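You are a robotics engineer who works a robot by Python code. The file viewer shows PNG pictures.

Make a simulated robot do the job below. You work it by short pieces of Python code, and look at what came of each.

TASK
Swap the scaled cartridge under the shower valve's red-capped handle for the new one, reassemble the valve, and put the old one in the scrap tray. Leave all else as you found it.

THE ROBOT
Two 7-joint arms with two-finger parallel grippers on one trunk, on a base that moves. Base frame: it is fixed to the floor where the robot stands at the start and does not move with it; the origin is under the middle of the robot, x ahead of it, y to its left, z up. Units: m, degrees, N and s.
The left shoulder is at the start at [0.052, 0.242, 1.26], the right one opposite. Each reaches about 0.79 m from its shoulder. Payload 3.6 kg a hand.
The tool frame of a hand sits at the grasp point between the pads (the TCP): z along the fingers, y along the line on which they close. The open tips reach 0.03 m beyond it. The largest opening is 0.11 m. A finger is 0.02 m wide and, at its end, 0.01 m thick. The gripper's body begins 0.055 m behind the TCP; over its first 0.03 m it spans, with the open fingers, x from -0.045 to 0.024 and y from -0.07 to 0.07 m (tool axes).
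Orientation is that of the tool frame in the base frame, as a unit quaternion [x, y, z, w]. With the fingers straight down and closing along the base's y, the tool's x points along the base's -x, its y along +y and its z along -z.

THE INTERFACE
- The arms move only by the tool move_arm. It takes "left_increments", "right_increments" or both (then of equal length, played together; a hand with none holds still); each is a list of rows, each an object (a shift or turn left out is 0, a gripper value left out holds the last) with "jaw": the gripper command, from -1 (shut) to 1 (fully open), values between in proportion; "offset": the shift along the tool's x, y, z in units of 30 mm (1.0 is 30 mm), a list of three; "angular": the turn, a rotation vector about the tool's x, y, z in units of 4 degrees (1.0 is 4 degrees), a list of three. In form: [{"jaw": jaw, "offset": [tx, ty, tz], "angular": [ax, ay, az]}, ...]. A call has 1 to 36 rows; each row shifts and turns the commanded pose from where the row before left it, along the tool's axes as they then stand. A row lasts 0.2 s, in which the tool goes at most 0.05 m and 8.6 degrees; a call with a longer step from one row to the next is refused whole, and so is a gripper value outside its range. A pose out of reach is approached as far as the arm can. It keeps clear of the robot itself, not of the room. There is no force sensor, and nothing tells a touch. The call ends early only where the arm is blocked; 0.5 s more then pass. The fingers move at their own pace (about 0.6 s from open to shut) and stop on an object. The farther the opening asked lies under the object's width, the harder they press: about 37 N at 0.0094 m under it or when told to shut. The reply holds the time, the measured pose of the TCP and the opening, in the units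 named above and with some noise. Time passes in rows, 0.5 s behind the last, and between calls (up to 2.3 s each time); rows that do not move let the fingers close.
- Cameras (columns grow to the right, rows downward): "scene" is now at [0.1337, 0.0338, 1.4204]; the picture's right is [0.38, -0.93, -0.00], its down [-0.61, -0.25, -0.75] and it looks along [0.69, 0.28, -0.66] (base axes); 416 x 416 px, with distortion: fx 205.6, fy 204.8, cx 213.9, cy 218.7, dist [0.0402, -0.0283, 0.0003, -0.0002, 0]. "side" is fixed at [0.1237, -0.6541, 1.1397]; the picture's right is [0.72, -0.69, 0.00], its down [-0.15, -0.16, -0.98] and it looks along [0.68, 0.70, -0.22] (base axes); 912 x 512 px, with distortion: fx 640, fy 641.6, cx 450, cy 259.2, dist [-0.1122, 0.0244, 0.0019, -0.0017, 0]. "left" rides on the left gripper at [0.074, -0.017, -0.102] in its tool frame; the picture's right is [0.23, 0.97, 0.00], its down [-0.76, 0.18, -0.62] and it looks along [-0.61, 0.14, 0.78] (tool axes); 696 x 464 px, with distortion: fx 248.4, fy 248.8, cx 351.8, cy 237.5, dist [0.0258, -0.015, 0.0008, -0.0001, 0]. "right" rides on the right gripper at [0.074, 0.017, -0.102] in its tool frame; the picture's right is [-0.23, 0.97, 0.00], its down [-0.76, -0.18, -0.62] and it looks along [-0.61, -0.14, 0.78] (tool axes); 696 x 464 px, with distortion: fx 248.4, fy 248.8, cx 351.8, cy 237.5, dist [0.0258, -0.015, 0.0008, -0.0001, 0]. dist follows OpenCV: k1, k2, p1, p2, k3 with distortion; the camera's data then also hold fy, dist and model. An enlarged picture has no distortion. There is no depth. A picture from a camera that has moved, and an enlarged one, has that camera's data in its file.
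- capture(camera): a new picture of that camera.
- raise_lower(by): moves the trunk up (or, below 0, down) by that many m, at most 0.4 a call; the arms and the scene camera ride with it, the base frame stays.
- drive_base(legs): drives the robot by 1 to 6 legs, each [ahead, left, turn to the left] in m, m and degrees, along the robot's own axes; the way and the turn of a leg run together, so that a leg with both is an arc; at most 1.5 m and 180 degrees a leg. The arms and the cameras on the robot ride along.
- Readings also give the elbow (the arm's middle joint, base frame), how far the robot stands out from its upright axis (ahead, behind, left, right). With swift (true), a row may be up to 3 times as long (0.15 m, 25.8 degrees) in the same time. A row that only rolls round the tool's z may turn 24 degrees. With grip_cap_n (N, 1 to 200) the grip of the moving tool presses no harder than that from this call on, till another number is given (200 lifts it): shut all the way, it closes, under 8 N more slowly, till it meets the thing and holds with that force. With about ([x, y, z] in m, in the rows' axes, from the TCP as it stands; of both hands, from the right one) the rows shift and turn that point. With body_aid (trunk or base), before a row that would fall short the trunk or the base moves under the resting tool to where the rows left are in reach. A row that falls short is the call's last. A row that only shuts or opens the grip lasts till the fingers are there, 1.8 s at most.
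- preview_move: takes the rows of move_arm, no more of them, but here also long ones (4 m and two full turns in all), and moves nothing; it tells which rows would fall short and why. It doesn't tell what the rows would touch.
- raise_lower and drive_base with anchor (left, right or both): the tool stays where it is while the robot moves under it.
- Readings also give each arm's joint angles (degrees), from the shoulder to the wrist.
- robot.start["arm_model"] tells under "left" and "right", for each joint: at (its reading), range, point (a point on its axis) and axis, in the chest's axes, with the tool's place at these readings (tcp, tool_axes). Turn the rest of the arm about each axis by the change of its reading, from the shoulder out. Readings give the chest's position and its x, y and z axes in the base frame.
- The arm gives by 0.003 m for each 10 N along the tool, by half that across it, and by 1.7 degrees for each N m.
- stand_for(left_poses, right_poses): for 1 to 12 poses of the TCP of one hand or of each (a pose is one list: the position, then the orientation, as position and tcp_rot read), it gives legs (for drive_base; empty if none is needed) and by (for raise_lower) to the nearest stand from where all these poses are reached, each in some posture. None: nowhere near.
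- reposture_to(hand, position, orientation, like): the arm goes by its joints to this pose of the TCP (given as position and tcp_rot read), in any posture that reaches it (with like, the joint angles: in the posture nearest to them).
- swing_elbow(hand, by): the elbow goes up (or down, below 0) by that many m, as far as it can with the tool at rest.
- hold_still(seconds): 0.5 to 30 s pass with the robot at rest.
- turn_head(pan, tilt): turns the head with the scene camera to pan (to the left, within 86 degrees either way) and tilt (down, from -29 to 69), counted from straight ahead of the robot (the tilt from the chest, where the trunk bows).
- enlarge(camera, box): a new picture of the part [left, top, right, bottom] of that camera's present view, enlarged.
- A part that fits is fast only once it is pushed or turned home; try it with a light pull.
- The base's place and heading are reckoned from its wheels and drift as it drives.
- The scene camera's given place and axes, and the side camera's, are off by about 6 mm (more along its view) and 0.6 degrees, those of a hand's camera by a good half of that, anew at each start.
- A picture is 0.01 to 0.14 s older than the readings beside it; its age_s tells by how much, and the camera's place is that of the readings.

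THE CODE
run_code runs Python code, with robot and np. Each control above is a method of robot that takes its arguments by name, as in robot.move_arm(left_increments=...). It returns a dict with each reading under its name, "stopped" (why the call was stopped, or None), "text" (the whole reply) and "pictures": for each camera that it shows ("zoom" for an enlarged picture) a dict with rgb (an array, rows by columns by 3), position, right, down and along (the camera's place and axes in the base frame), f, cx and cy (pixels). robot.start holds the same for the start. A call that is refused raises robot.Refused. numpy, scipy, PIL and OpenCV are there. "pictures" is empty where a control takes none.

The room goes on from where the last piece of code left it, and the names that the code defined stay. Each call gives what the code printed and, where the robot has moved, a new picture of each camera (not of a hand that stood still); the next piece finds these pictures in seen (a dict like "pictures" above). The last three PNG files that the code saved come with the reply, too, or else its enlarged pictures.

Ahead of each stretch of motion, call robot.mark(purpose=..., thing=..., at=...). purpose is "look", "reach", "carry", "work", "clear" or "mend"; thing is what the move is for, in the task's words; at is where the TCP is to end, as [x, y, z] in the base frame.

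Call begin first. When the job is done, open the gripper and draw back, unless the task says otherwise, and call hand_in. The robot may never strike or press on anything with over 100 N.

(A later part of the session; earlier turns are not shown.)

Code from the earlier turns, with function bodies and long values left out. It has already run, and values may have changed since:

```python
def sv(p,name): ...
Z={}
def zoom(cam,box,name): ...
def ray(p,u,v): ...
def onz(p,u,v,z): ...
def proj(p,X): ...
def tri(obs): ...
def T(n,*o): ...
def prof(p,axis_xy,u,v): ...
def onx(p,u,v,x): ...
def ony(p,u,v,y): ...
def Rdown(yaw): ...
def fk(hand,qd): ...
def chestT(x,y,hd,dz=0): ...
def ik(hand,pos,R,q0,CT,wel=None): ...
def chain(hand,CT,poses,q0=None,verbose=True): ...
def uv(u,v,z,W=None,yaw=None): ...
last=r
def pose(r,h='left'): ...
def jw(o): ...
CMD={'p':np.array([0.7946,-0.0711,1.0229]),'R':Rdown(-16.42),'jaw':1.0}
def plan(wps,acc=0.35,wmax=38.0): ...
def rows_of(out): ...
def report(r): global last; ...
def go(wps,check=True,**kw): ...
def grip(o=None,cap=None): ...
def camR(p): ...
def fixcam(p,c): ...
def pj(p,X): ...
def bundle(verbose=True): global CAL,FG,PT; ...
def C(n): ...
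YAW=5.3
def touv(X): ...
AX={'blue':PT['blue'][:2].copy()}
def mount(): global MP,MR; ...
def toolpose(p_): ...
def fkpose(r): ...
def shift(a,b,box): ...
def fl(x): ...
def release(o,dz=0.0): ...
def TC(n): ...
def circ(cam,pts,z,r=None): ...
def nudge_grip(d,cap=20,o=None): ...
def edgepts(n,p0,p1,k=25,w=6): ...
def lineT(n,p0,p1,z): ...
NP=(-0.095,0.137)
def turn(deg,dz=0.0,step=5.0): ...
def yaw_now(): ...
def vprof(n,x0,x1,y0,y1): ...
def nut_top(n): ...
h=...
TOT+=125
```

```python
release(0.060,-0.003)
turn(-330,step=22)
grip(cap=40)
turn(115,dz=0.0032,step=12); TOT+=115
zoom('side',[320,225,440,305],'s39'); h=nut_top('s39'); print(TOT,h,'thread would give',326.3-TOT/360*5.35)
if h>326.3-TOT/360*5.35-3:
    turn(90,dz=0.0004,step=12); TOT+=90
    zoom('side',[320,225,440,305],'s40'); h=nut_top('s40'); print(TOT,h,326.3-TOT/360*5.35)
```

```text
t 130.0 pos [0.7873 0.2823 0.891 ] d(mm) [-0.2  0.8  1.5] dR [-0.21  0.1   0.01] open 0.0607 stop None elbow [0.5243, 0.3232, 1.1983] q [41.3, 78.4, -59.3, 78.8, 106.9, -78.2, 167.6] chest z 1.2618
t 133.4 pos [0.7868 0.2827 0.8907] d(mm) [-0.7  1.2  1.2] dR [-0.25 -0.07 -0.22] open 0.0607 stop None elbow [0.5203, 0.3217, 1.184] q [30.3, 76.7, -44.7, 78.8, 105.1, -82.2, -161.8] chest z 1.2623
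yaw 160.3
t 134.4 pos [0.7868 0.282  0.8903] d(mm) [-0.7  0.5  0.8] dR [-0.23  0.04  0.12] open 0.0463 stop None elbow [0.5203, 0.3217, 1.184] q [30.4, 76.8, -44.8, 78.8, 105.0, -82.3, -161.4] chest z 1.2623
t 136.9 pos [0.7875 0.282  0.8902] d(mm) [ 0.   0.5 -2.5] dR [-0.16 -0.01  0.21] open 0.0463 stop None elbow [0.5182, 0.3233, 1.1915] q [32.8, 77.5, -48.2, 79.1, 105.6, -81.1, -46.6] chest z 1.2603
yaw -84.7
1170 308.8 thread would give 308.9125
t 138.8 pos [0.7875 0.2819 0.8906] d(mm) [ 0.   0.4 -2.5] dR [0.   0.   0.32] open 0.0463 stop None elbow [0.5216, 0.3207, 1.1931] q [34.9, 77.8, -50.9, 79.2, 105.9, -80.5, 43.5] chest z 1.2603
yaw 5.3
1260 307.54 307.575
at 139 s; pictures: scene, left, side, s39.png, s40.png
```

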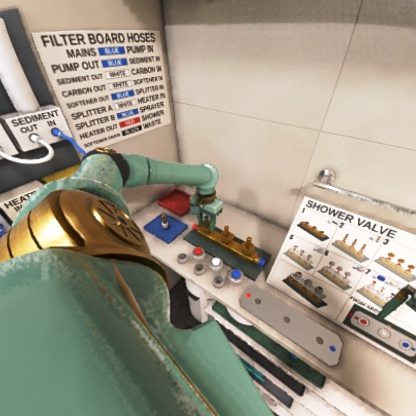

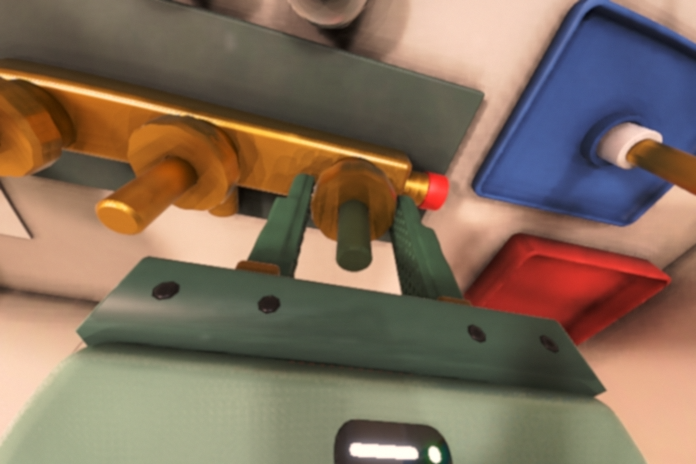

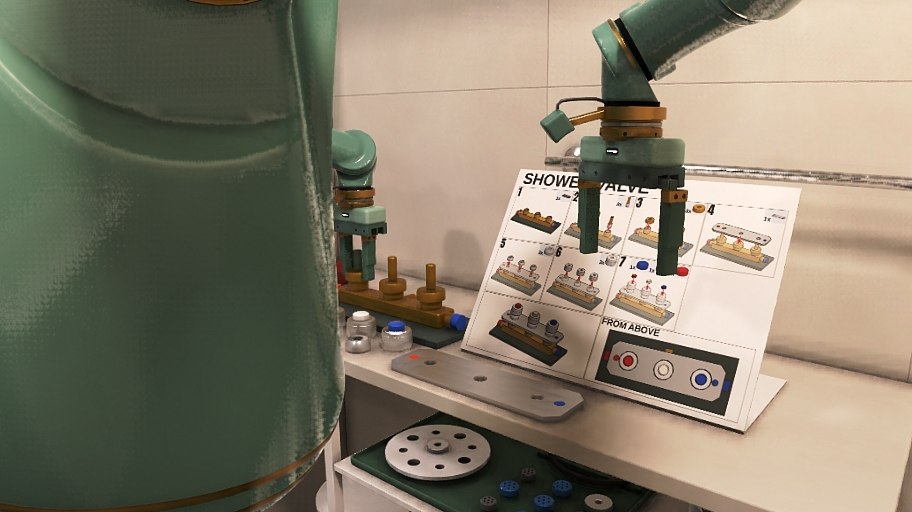

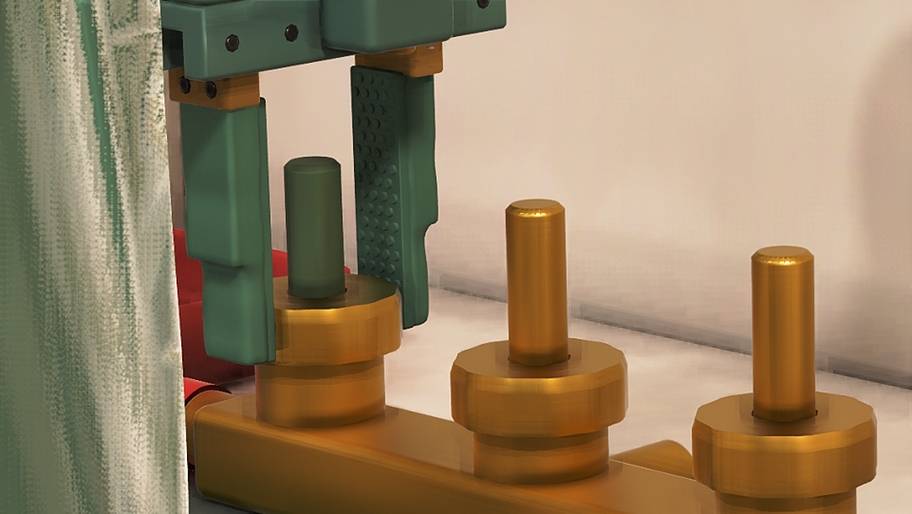

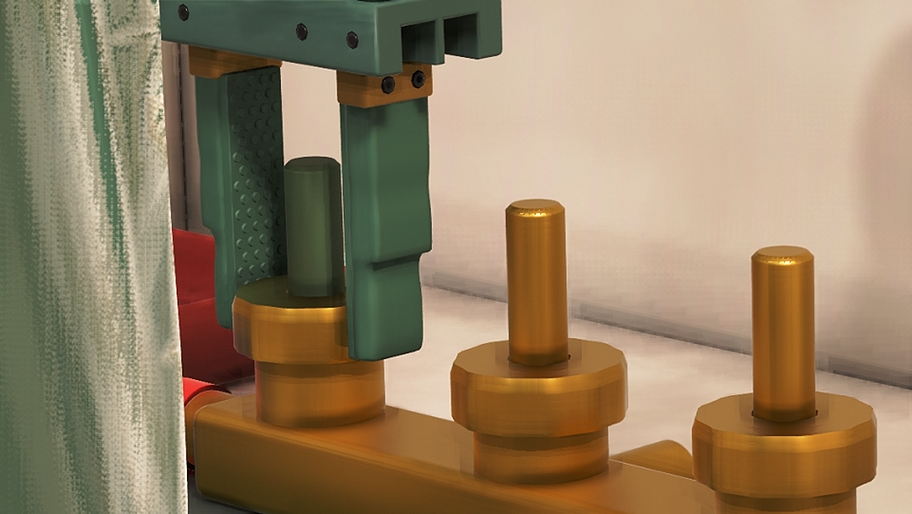

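```python
def free(name):
    zoom('side',[320,225,440,305],name); h=nut_top(name); e=326.3-TOT/360*5.35; print(TOT,h,round(e,1)); return h<e-3
turn(125,dz=0.0005,step=12); TOT+=125
zoom('side',[320,225,440,305],'s41')
lag=np.mean([last['left_position'][2],toolpose(Z['s41'] if False else zoom('left',[240,130,460,290],'l58'))[0][2]])-CMD['p'][2]; print('lag',lag)
if lag<-0.0008:
    release(0.060,-0.003)
    turn(-330,step=22)
    grip(cap=40)
    turn(115,dz=0.0032,step=12); TOT+=115
    if not free('s42'):
        turn(90,dz=0.0004,step=12); TOT+=90
        free('s43')
```

```text
t 141.4 pos [0.787  0.2827 0.8921] d(mm) [-0.5  1.2 -1.5] dR [-0.14 -0.31  0.01] open 0.0465 stop None elbow [0.5235, 0.3247, 1.1965] q [37.5, 78.4, -54.4, 79.4, 106.2, -79.3, 168.0] chest z 1.2603
yaw 130.3
lag -0.001957115486612704
t 142.3 pos [0.7868 0.2806 0.8908] d(mm) [-0.7 -0.9  0.2] dR [-0.1  -0.21 -0.1 ] open 0.0604 stop None elbow [0.5243, 0.3226, 1.2005] q [40.3, 78.4, -58.3, 78.8, 106.6, -78.0, 167.4] chest z 1.2636
t 145.8 pos [0.787  0.2832 0.8904] d(mm) [-0.5  1.7 -0.2] dR [ 0.04  0.23 -0.11] open 0.0604 stop None elbow [0.5203, 0.3204, 1.1858] q [29.6, 76.3, -43.3, 78.6, 104.8, -83.3, -161.6] chest z 1.2618
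yaw 160.3
t 146.7 pos [0.7868 0.2829 0.8904] d(mm) [-0.7  1.4 -0.2] dR [ 0.06  0.34 -0.11] open 0.0463 stop None elbow [0.5219, 0.3225, 1.1824] q [29.7, 76.2, -43.4, 78.5, 104.8, -83.4, -161.4] chest z 1.2618
t 149.1 pos [0.7863 0.2826 0.8931] d(mm) [-1.2  1.1 -0.7] dR [-0.24 -0.09  0.13] open 0.0463 stop None elbow [0.5205, 0.3229, 1.1895] q [32.2, 77.5, -46.9, 79.2, 105.6, -81.9, -46.4] chest z 1.2618
yaw -84.7
1500 295.42 304.0
at 149 s; pictures: scene, left, side, s41.png, l58.png, s42.png
```

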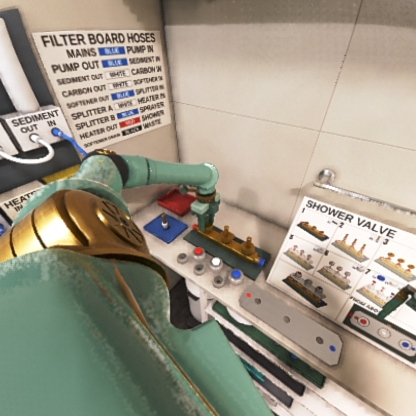

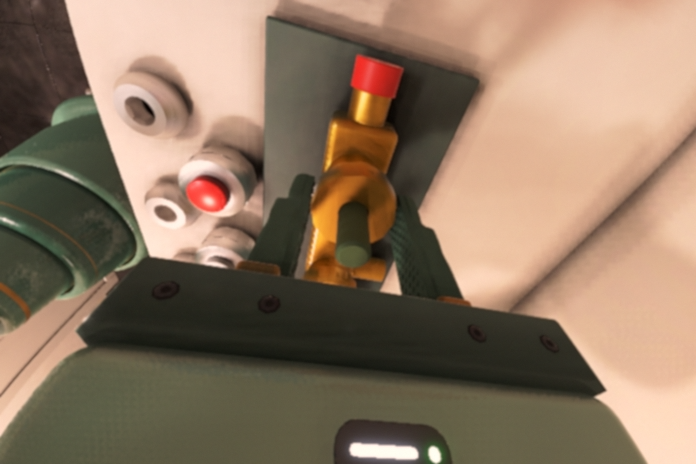

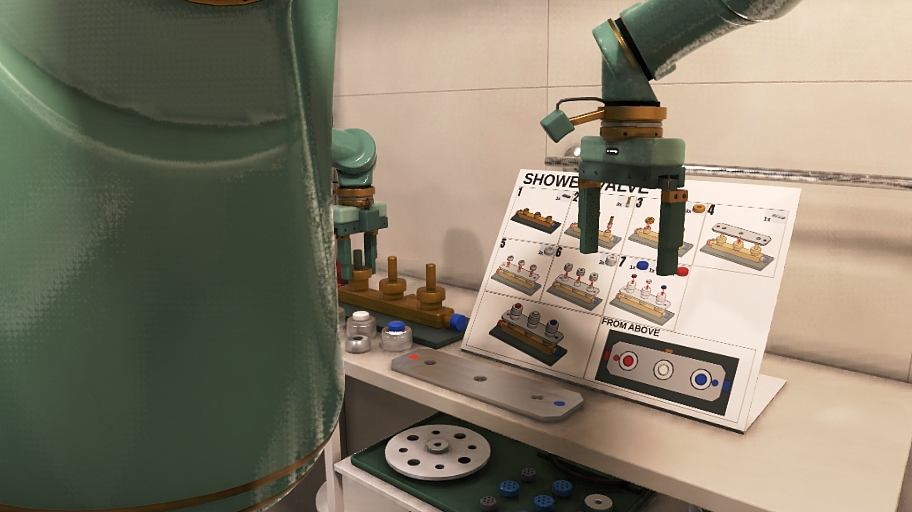

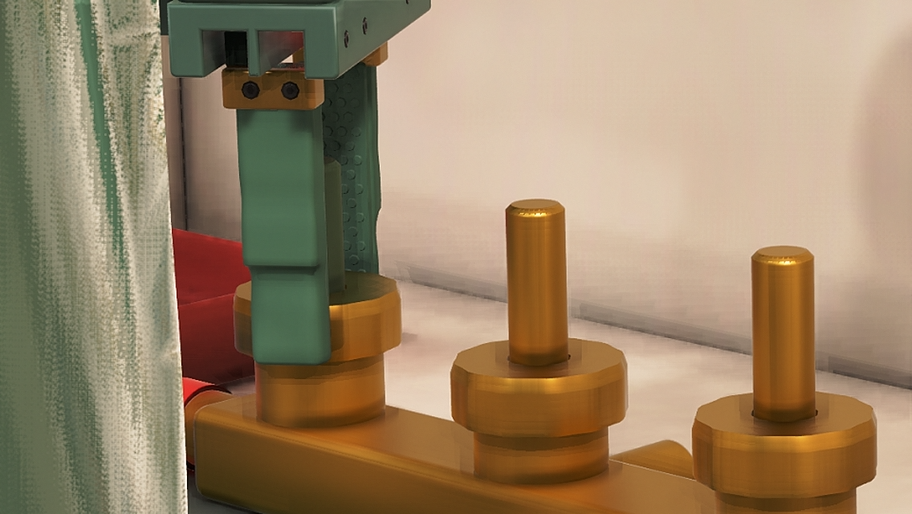

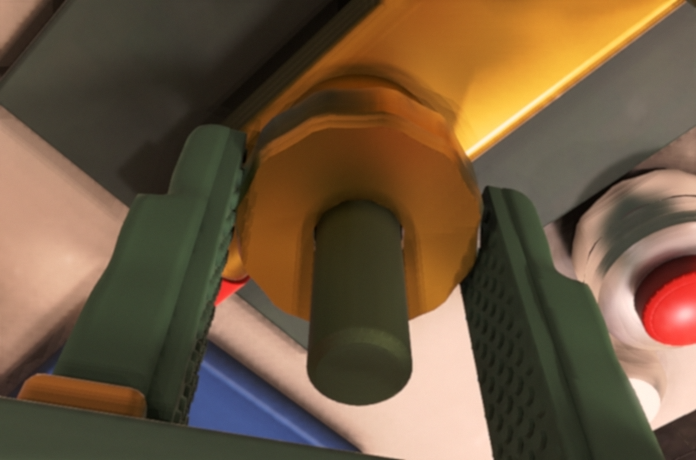

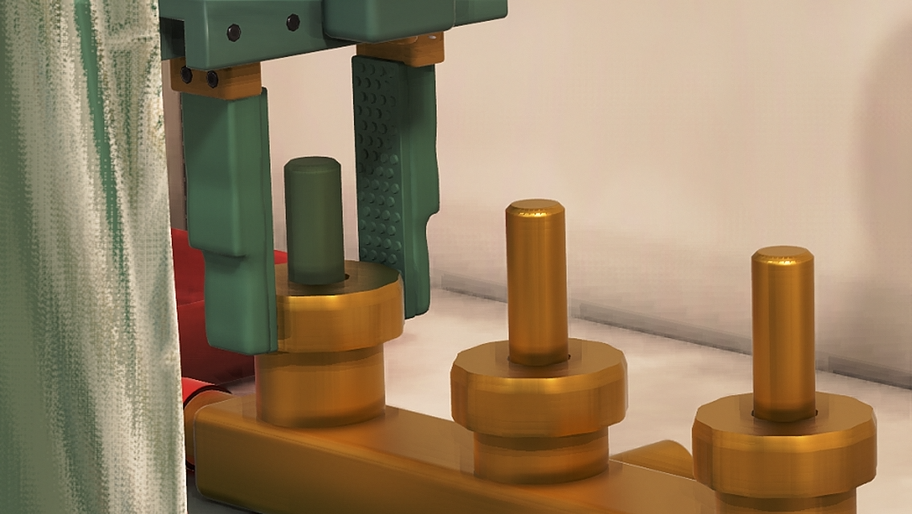

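```python
zoom('left',[240,130,460,290],'l59')
p0=CMD['p'].copy()
robot.mark(purpose='carry',thing='nut over the scaled cartridge',at=fl(uv(*NP,0.832)))
go([dict(p=[p0[0]-0.0005,p0[1],0.905],v=0.03,r=0),dict(p=[p0[0]-0.0005,p0[1],0.957],v=0.05)])
zoom('side',[320,225,440,305],'s44'); zoom('left',[240,90,460,250],'l60')
```

```text
t 151.1 pos [0.7863 0.2828 0.9576] d(mm) [-0.7  1.3  0.6] dR [-0.16 -0.01 -0.19] open 0.0463 stop None elbow [0.5114, 0.333, 1.2214] q [35.5, 83.4, -44.6, 85.5, 111.9, -90.0, -41.7] chest z 1.2618
at 151 s; pictures: scene, left, side, l59.png, s44.png, l60.png
```

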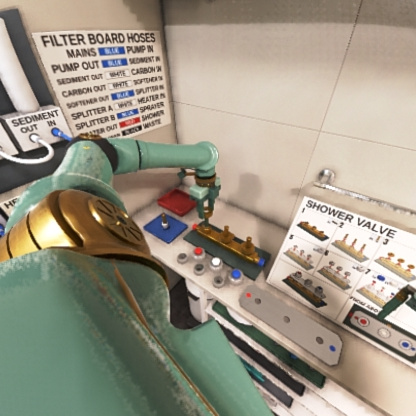

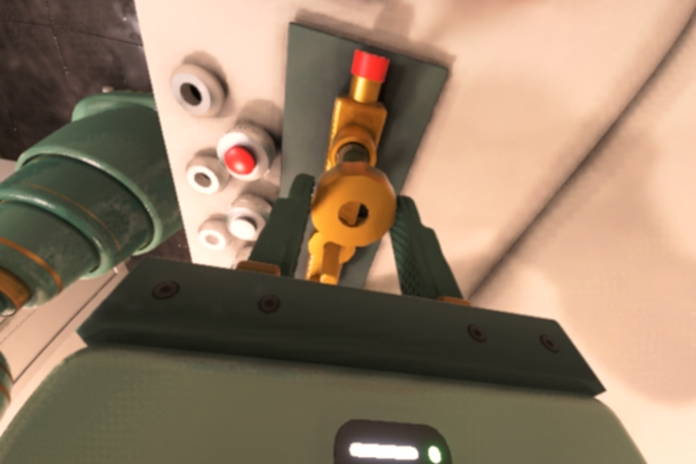

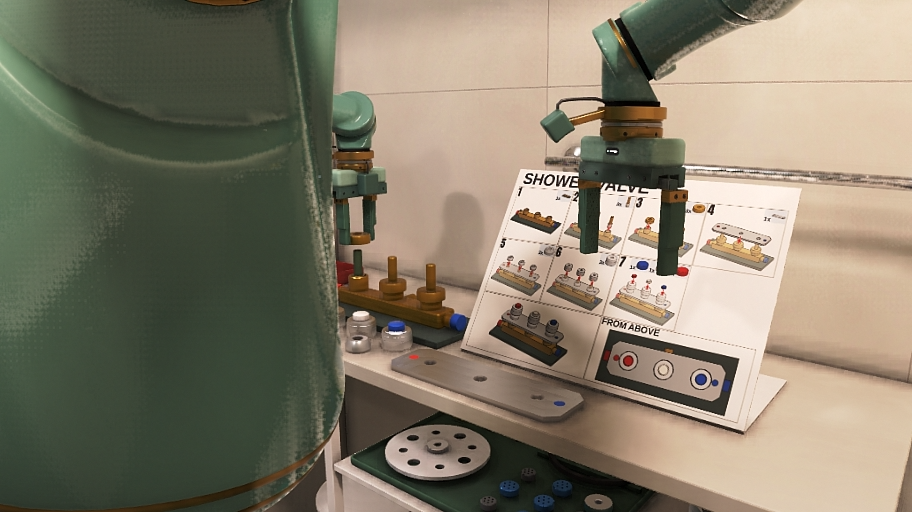

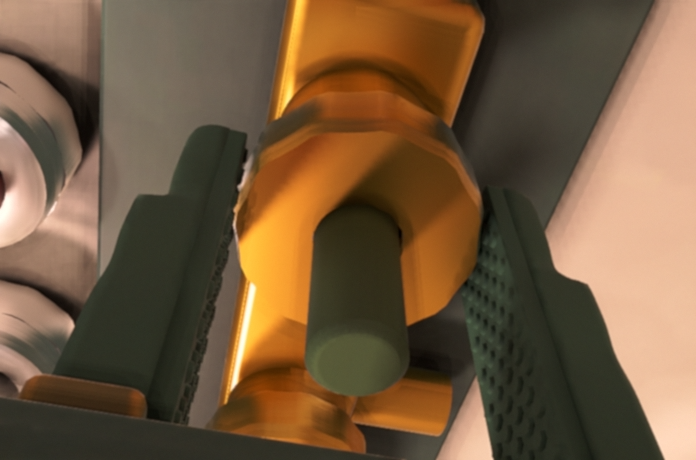

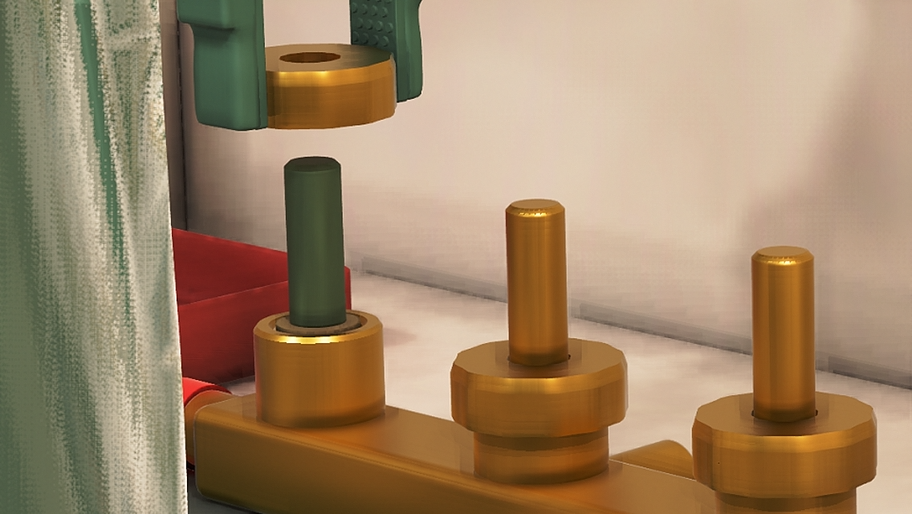

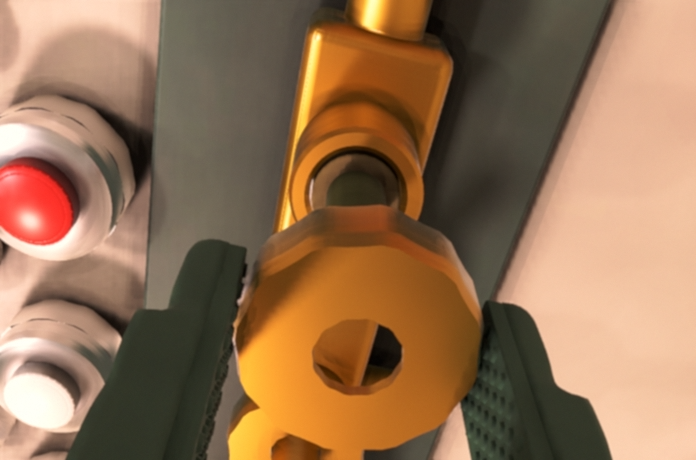

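```python
go([dict(p=uv(*NP,0.945),yaw=YAW,v=0.15,r=0.025),dict(p=uv(*NP,0.846),v=0.14),dict(p=uv(*NP,0.8315),v=0.03)])
zoom('left',[240,130,460,290],'l61')
robot.mark(purpose='clear',thing='nut',at=fl(uv(*NP,0.885)))
release(0.062)
zoom('left',[240,130,460,290],'l62')
robot.mark(purpose='reach',thing='scaled cartridge',at=fl([*AX['nut'],0.901]))
a=np.array([0.7872,0.2812])
r=go([dict(p=uv(*NP,0.885),v=0.12,r=0.015),dict(p=uv(-0.08,0.125,0.96),o=0.05,v=0.18,r=0.025),dict(p=[*a,0.96],o=0.034,v=0.16,r=0.015),dict(p=[*a,0.901],v=0.08)])
zoom('left',[240,130,460,290],'l63'); zoom('side',[320,225,440,305],'s45'); zoom('left',[440,0,696,230],'l64')
for k in ('l61','l62','l63'): print(toolpose(Z[k])[0].round(4))
```

```text
t 155.4 pos [0.6848 0.3208 0.8315] d(mm) [-1.8  1.2  0. ] dR [-0.13  0.22 -0.03] open 0.0463 stop None elbow [0.4905, 0.3451, 1.2325] q [23.3, 87.9, -65.4, 87.1, 103.5, -50.1, 33.2] chest z 1.2655
t 156.0 pos [0.685  0.3212 0.8311] d(mm) [-1.6  1.6 -0.4] dR [-0.13  0.22 -0.03] open 0.0624 stop None elbow [0.4889, 0.3457, 1.235] q [23.3, 87.8, -65.4, 86.9, 103.5, -50.2, 33.2] chest z 1.2655
t 159.1 pos [0.7855 0.2821 0.8997] d(mm) [-1.7  0.9 -1.3] dR [-0.13  0.22  0.09] open 0.034 stop None elbow [0.5185, 0.3198, 1.1932] q [30.9, 77.2, -45.0, 79.3, 105.6, -83.3, 44.0] chest z 1.2655
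[0.6864 0.3204 0.8302]
[0.6866 0.3207 0.8297]
[0.7868 0.2826 0.8998]
at 159 s; pictures: scene, left, side, l63.png, s45.png, l64.png
```

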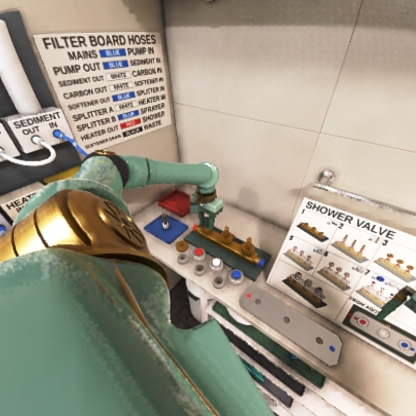

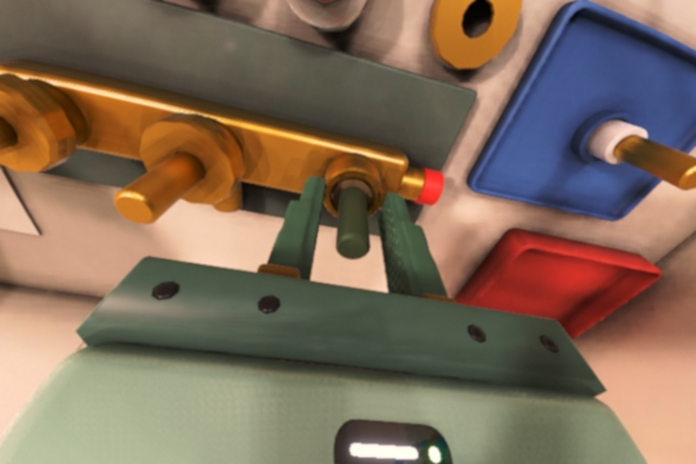

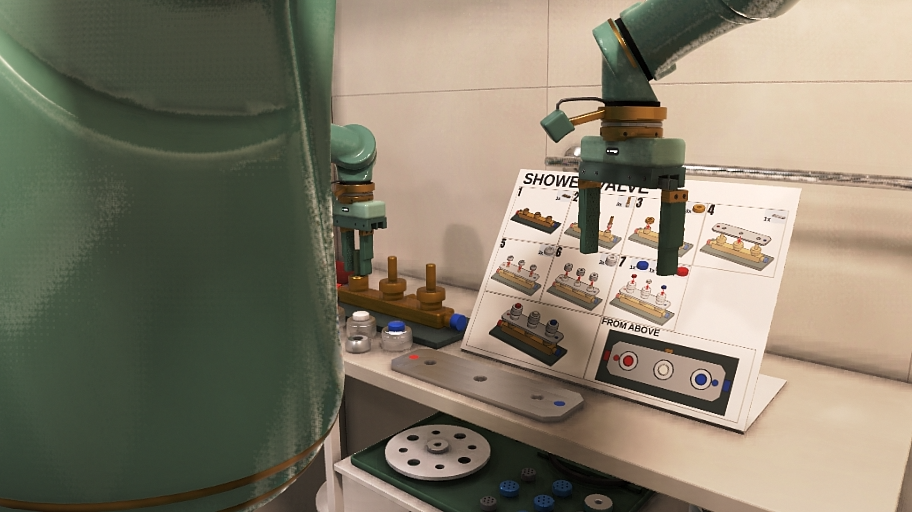

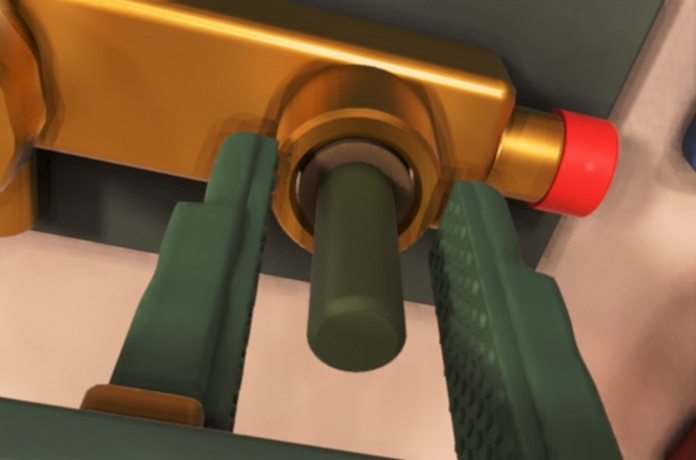

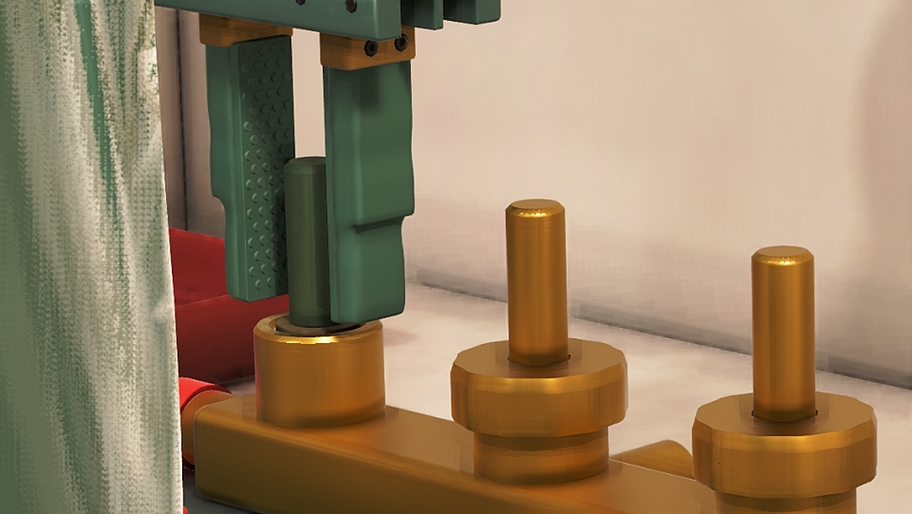

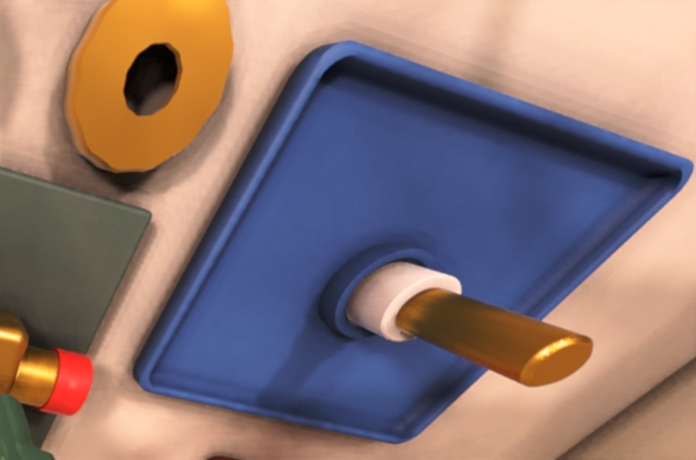

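```python
X,e=tri([(C('l64'),558,362),(C('s2'),371,105)]); print(X.round(4),e,touv(X))
X2,e=tri([(C('l64'),421,308),(C('s2'),381,255)]); print(X2.round(4),e,touv(X2))
print('l46',pj(C('l46'),[X,X2]).round(1)); 
for u,v in [(345,44),(692,168),(408,441),(138,378)]: print('rim',touv(onz(C('l64'),u,v,0.812)))
for n,u,v in [('stem top',371,101),('white L',340,256),('ring L',326,305),('ring bot L',328,338),('ring bot R',441,335)]: print(n,prof(C('s2'),X2[:2],u,v))
for n,u,v in [('stem top',313,160),('boss L',254,330),('boss R',383,325),('body',276,325)]: print(n,prof(C('s44'),np.array([0.7865,0.282]),u,v))
print('old stem',circ(TC('l63'),[(307,334),(321,360),(356,372),(392,360),(406,334)],0.8998-0.9095))
print('boss',circ(TC('l63'),[(287,185),(305,143),(357,122),(410,143),(427,190)],0.8998-0.862))
sv(Z['l46'],'a.png')
```

```text
[0.7109 0.4532 0.872 ] [0.0014788918957819733, 0.0014788918957819484] [-0.0584  0.2678]
[0.7115 0.4536 0.8241] [0.0016445496636541942, 0.001644549663654165] [-0.0578  0.2681]
l46 [[461.7 369.1]
 [270.  202.5]]
rim [-0.1165  0.1911]
rim [-0.1177  0.331 ]
rim [-0.0023  0.3369]
rim [-0.0025  0.1876]
stem top (0.0007, 0.872)
white L (-0.0109, 0.8236)
ring L (-0.0159, 0.8082)
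ring bot L (-0.0158, 0.7976)
ring bot R (0.0181, 0.7963)
stem top (-0.001, 0.9101)
boss L (-0.0189, 0.8607)
boss R (0.0178, 0.8611)
body (-0.0126, 0.8619)
old stem [-1.36 -0.03  8.15]
boss [-0.58 -0.15 15.12]
at 159 s; pictures: a.png
```

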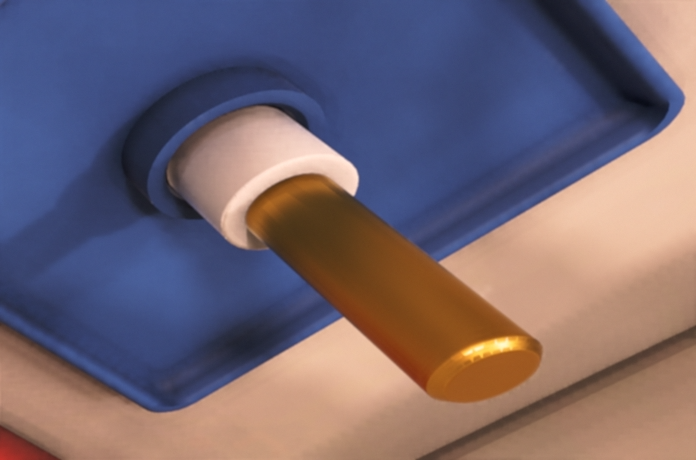

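```python
X,e=tri([(C('l64'),558,362),(C('s2'),371,105),(C('l46'),486,370)]); print(X.round(4),e,touv(X))
for z in (0.874,0.878): print(z,onz(C('l64'),558,362,z).round(4),onz(C('l46'),486,370,z).round(4),onz(C('l64'),421,308,z-0.048).round(4),onz(C('l46'),289,201,z-0.048).round(4))
grip(cap=40)
assert 0.012<last['left_opening']<0.018
zoom('left',[240,130,460,290],'l65')
p0=CMD['p'].copy(); AX['cart']=p0[:2].copy()
robot.mark(purpose='work',thing='scaled cartridge',at=fl([p0[0],p0[1],0.945]))
go([dict(p=[p0[0],p0[1],0.912],v=0.02)])
zoom('left',[240,130,460,290],'l66'); zoom('side',[320,225,440,305],'s46')
```

```text
[0.7099 0.452  0.8732] [0.001012170642863479, 0.0022882492645653917, 0.0016530499533755016] [-0.0595  0.2666]
0.874 [0.7102 0.4525 0.874 ] [0.7087 0.4529 0.874 ] [0.7105 0.4534 0.826 ] [0.709  0.4537 0.826 ]
0.878 [0.7103 0.4463 0.878 ] [0.7093 0.445  0.878 ] [0.7105 0.4489 0.83  ] [0.7094 0.4482 0.83  ]
t 159.7 pos [0.7852 0.2817 0.8998] d(mm) [-2.   0.5 -1.2] dR [0.22 0.24 0.09] open 0.0152 stop None elbow [0.517, 0.3225, 1.1932] q [30.8, 77.2, -45.0, 79.4, 105.4, -83.2, 44.2] chest z 1.2655
t 160.7 pos [0.7855 0.2827 0.9107] d(mm) [-1.7  1.5 -1.3] dR [0.1  0.35 0.09] open 0.0152 stop None elbow [0.5196, 0.3261, 1.1954] q [31.4, 78.3, -44.7, 80.6, 106.6, -84.6, 45.1] chest z 1.2655
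at 161 s; pictures: scene, left, side, l65.png, l66.png, s46.png
```

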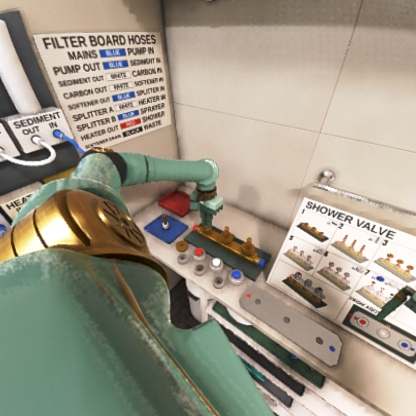

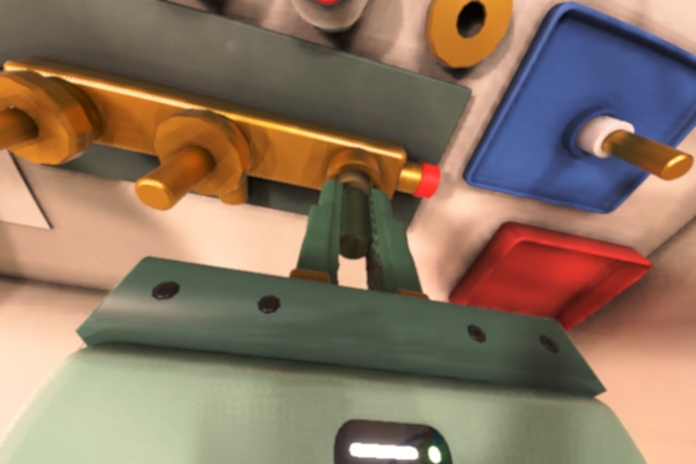

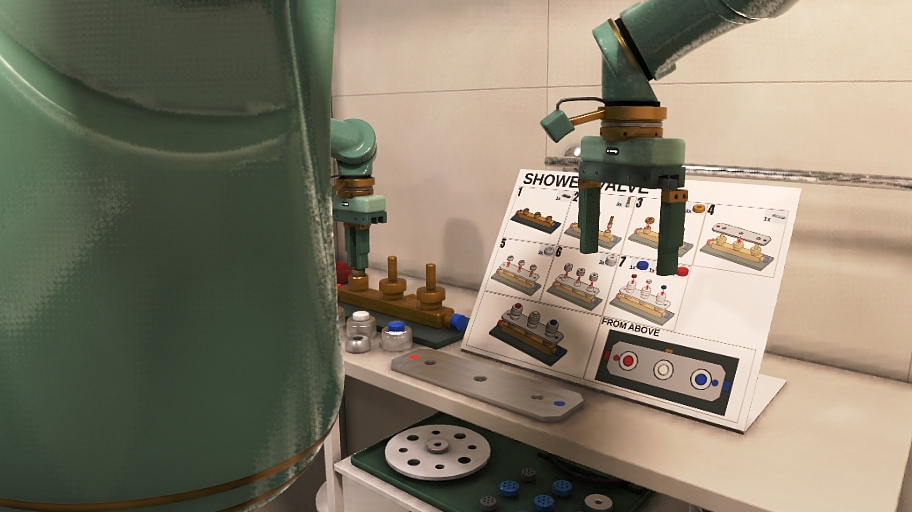

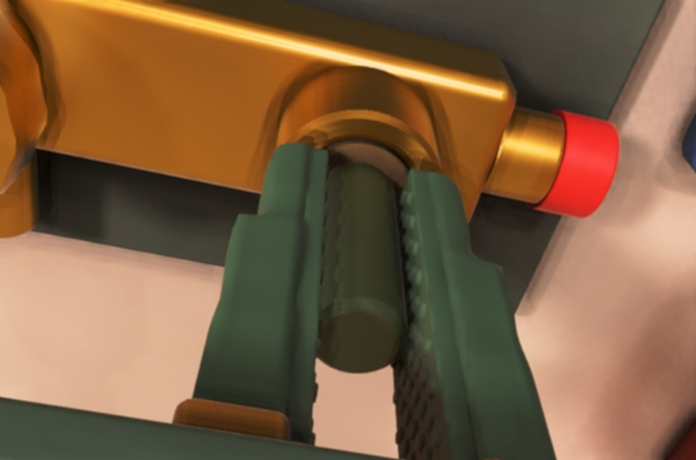

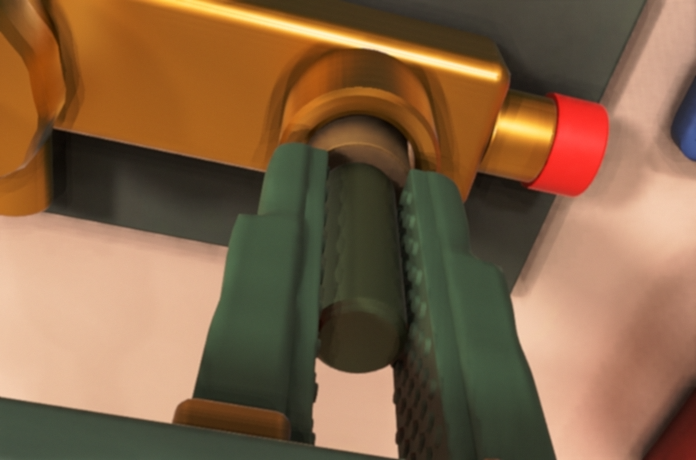

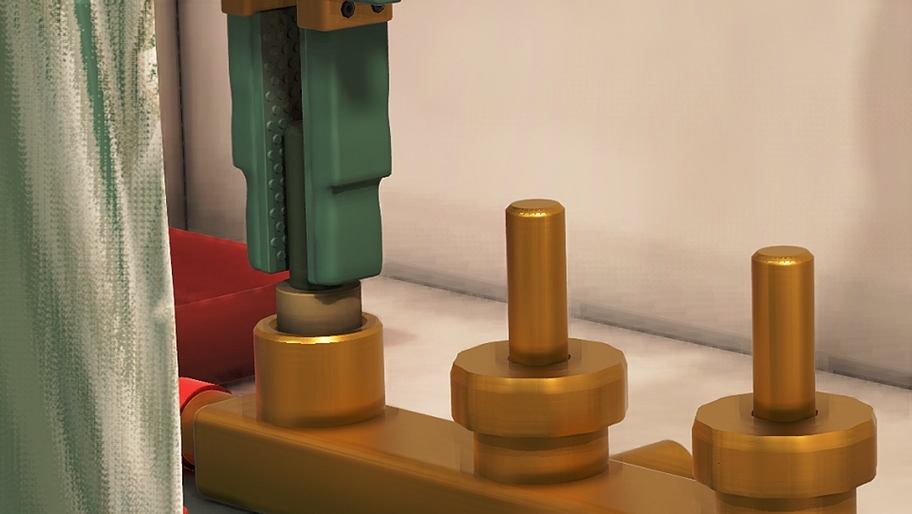

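```python
go([dict(p=[p0[0],p0[1],0.937],v=0.04)])
zoom('left',[240,90,460,250],'l67'); zoom('side',[320,225,440,305],'s47')
print(toolpose(Z['l67'])[0].round(4))
```

```text
t 161.9 pos [0.7862 0.2825 0.9356] d(mm) [-1.   1.3 -1.4] dR [0.1  0.23 0.09] open 0.0152 stop None elbow [0.5142, 0.328, 1.2105] q [32.9, 80.5, -43.8, 82.8, 109.1, -87.9, 46.9] chest z 1.2655
[0.7885 0.2813 0.9364]
at 162 s; pictures: scene, left, side, l67.png, s47.png
```

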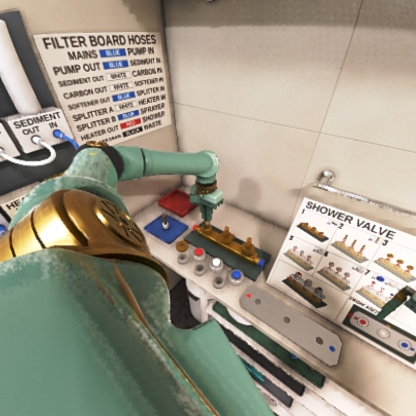

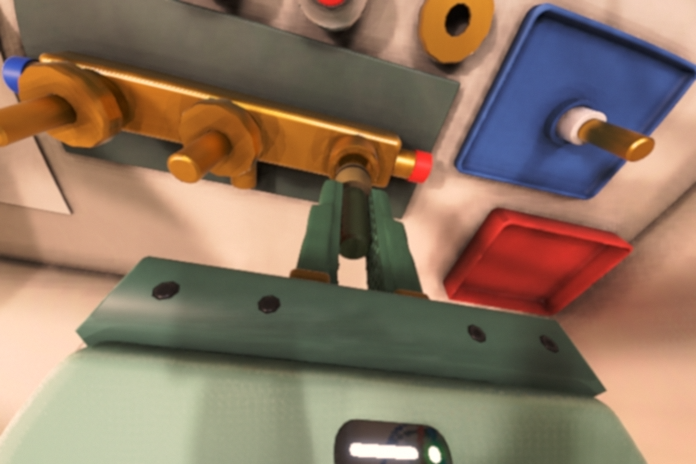

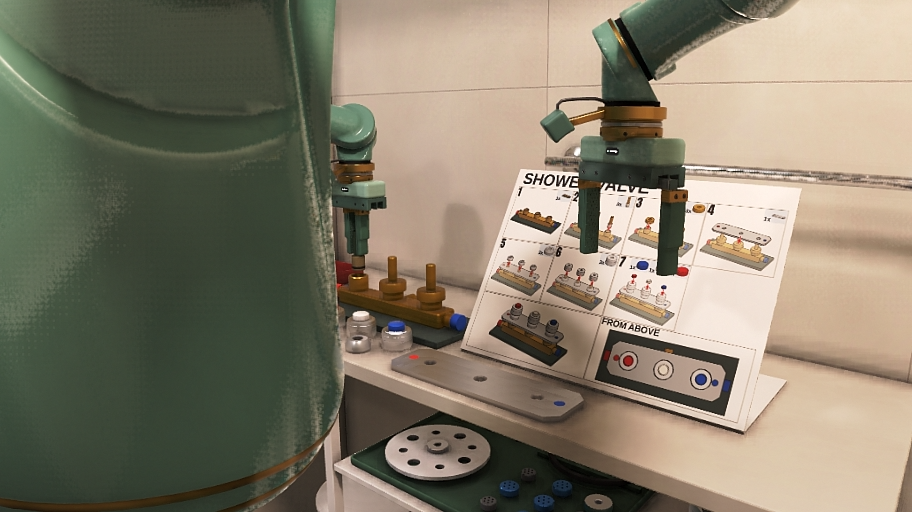

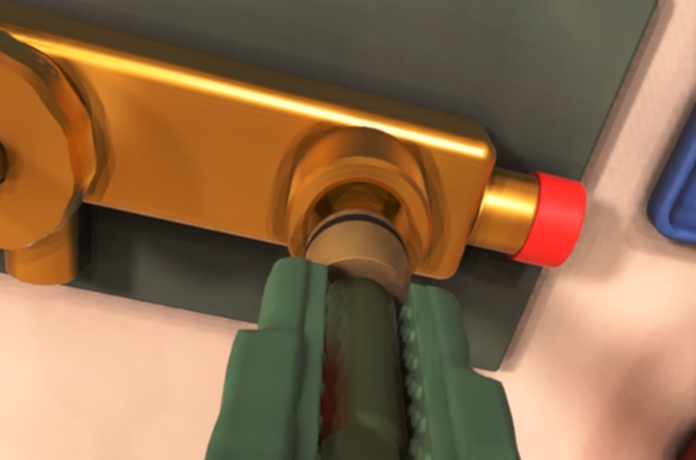

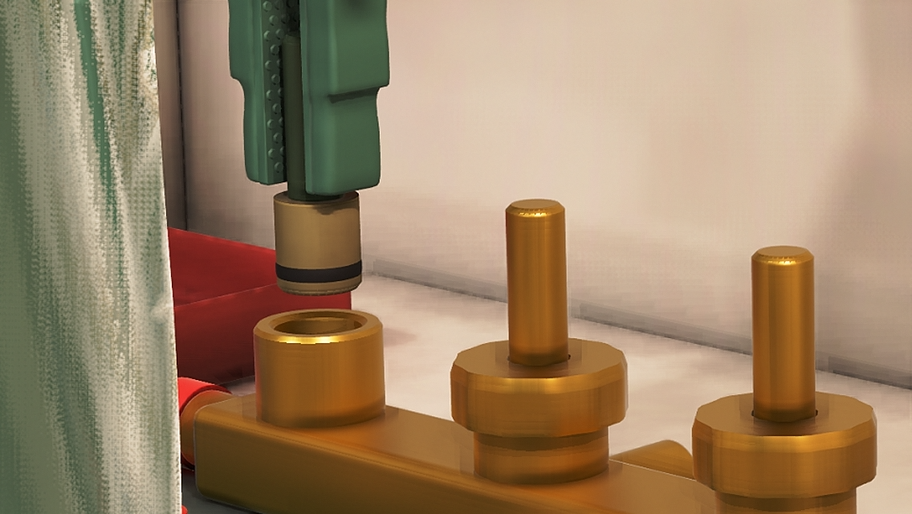

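```python
OP=(-0.030,0.216)
robot.mark(purpose='carry',thing='scaled cartridge',at=fl(uv(*OP,0.866)))
go([dict(p=[p0[0],p0[1],0.948],v=0.08,r=0.008),dict(p=uv(*OP,0.94),v=0.15,r=0.025),dict(p=uv(*OP,0.878),v=0.12),dict(p=uv(*OP,0.8665),v=0.025)])
zoom('left',[240,90,460,250],'l68'); zoom('scene',[135,195,205,255],'h10')
print(toolpose(Z['l68'])[0].round(4))
```

```text
t 164.5 pos [0.7426 0.4044 0.8662] d(mm) [-1.4  0.1 -0.3] dR [0.1  0.23 0.09] open 0.0152 stop None elbow [0.5003, 0.3322, 1.1998] q [22.7, 80.6, -48.6, 60.3, 116.9, -69.7, 14.4] chest z 1.2655
[0.7439 0.4035 0.8659]
at 165 s; pictures: scene, left, side, l68.png, h10.png
```

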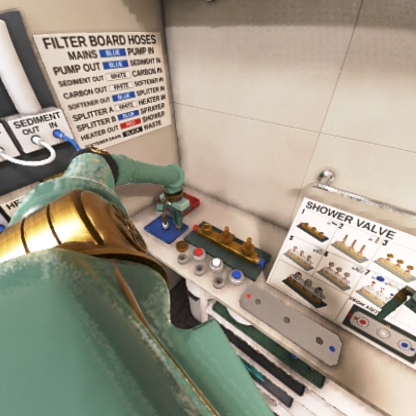

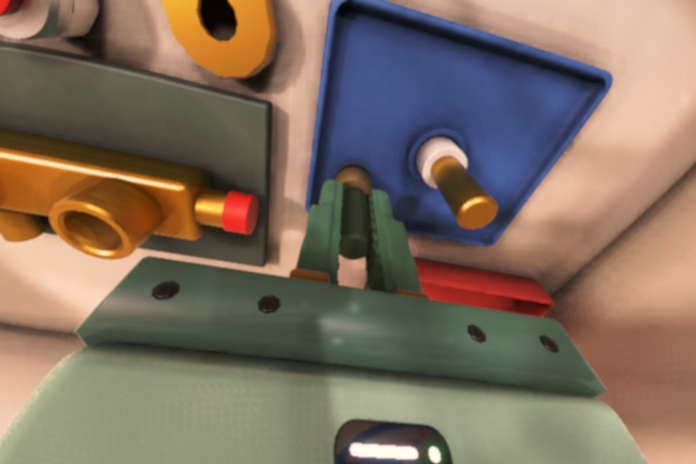

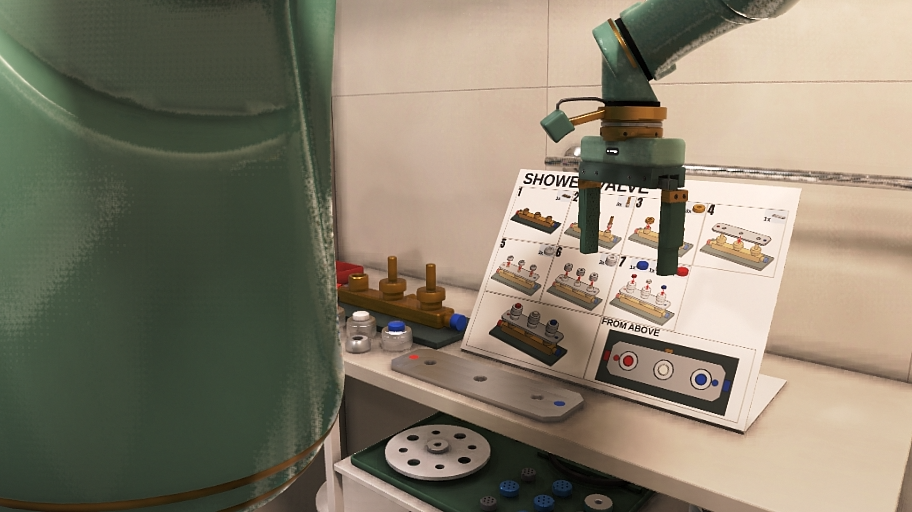

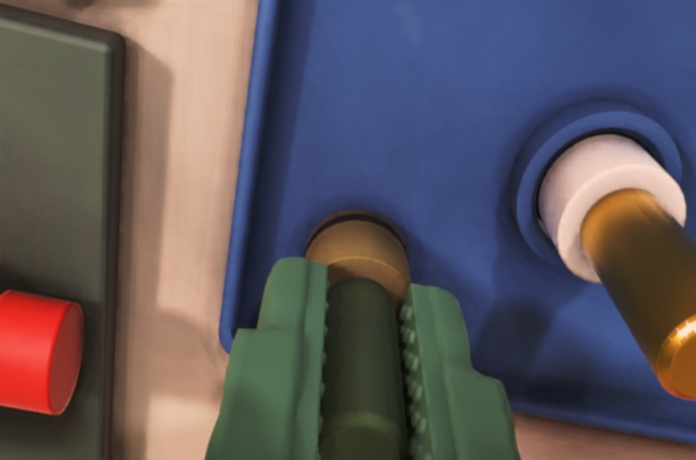

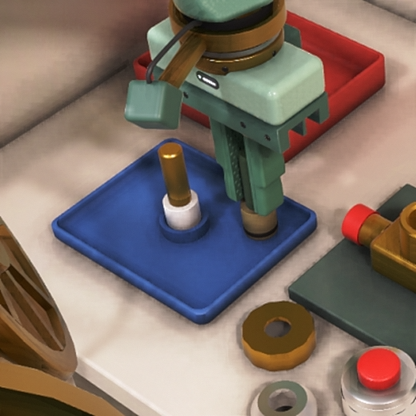

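```python
zoom('left',[400,110,550,240],'l69')
print('held top',circ(TC('l66'),[(322,360),(340,370),(358,373),(378,369),(396,357)],0.8998-0.9095))
```

```text
held top [-2.18  0.35  7.54]
at 165 s; pictures: l69.png
```

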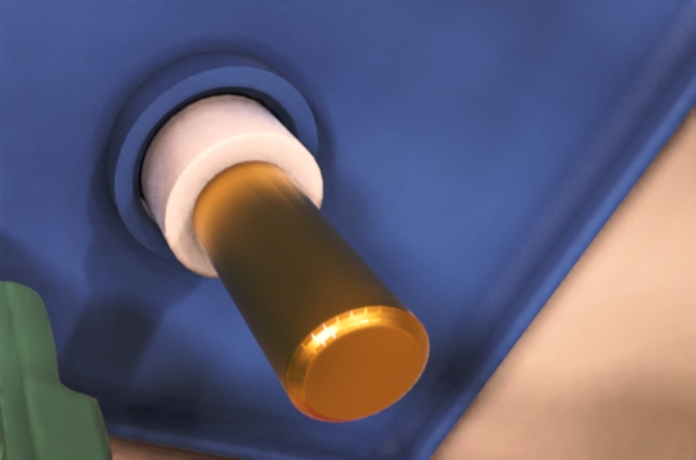

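```python
c=TC('l69')
for zt in (-0.013,-0.011,-0.009,-0.007):
    print(zt,(onz(c,363,372,zt)*1000).round(1),(onz(c,243,205,zt+0.0485)*1000).round(1),circ(c,[(285,392),(303,342),(360,307),(412,316),(430,350),(402,401),(340,422)],zt+0.001),circ(c,[(163,232),(180,170),(245,132),(305,150),(323,195),(205,275)],zt+0.0485))
X,e=tri([(C('l64'),558,362),(C('l69'),363,372),(C('l46'),486,370),(C('h10'),171,149)]); print(X.round(4),np.round(e,4))
```

```text
-0.013 [ 30.4  45.6 -13. ] [29.6 45.8 35.5] [30.29 45.32  8.17] [29.01 45.71 12.38]
-0.011 [ 29.4  47.1 -11. ] [28.9 46.8 37.5] [29.26 46.78  8.36] [28.32 46.66 12.57]
-0.009 [28.4 48.6 -9. ] [28.3 47.7 39.5] [28.22 48.24  8.55] [27.64 47.61 12.75]
-0.007 [27.3 50.1 -7. ] [27.6 48.7 41.5] [27.19 49.7   8.73] [26.95 48.56 12.94]
[0.7097 0.4468 0.8771] [0.0007 0.0008 0.0006 0.0012]
at 165 s; pictures: none, as the robot has not moved
```

```python
robot.mark(purpose='clear',thing='scaled cartridge',at=fl(uv(*OP,0.92)))
release(0.036,-0.0003)
zoom('left',[240,130,460,290],'l70'); print(shift('l66','l70',(325,290,395,380)))
NW=(-0.0612,0.2621)
robot.mark(purpose='reach',thing='new cartridge',at=fl(uv(*NW,0.868)))
go([dict(p=uv(*OP,0.926),v=0.08,r=0.012),dict(p=uv(*NW,0.926),v=0.1,r=0.012),dict(p=uv(*NW,0.868),v=0.07)])
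zoom('left',[240,130,460,290],'l71'); zoom('scene',[135,195,205,255],'h11')
print(toolpose(Z['l71'])[0].round(4))
```

```text
t 165.2 pos [0.7431 0.4044 0.8664] d(mm) [-0.9  0.1  0.2] dR [0.1  0.23 0.09] open 0.0363 stop None elbow [0.5034, 0.3327, 1.2003] q [22.8, 80.4, -48.5, 60.0, 116.7, -69.8, 14.4] chest z 1.2655
(array([-0.13,  1.9 ], dtype=float32), 0.918)
t 168.0 pos [0.7085 0.4492 0.8672] d(mm) [-0.2  1.9 -0.8] dR [-0.13  0.22 -0.03] open 0.0363 stop None elbow [0.4926, 0.3404, 1.2185] q [17.8, 84.8, -52.9, 57.0, 127.0, -63.8, 2.6] chest z 1.2655
[0.7085 0.449  0.866 ]
at 168 s; pictures: scene, left, side, l70.png, l71.png, h11.png
```

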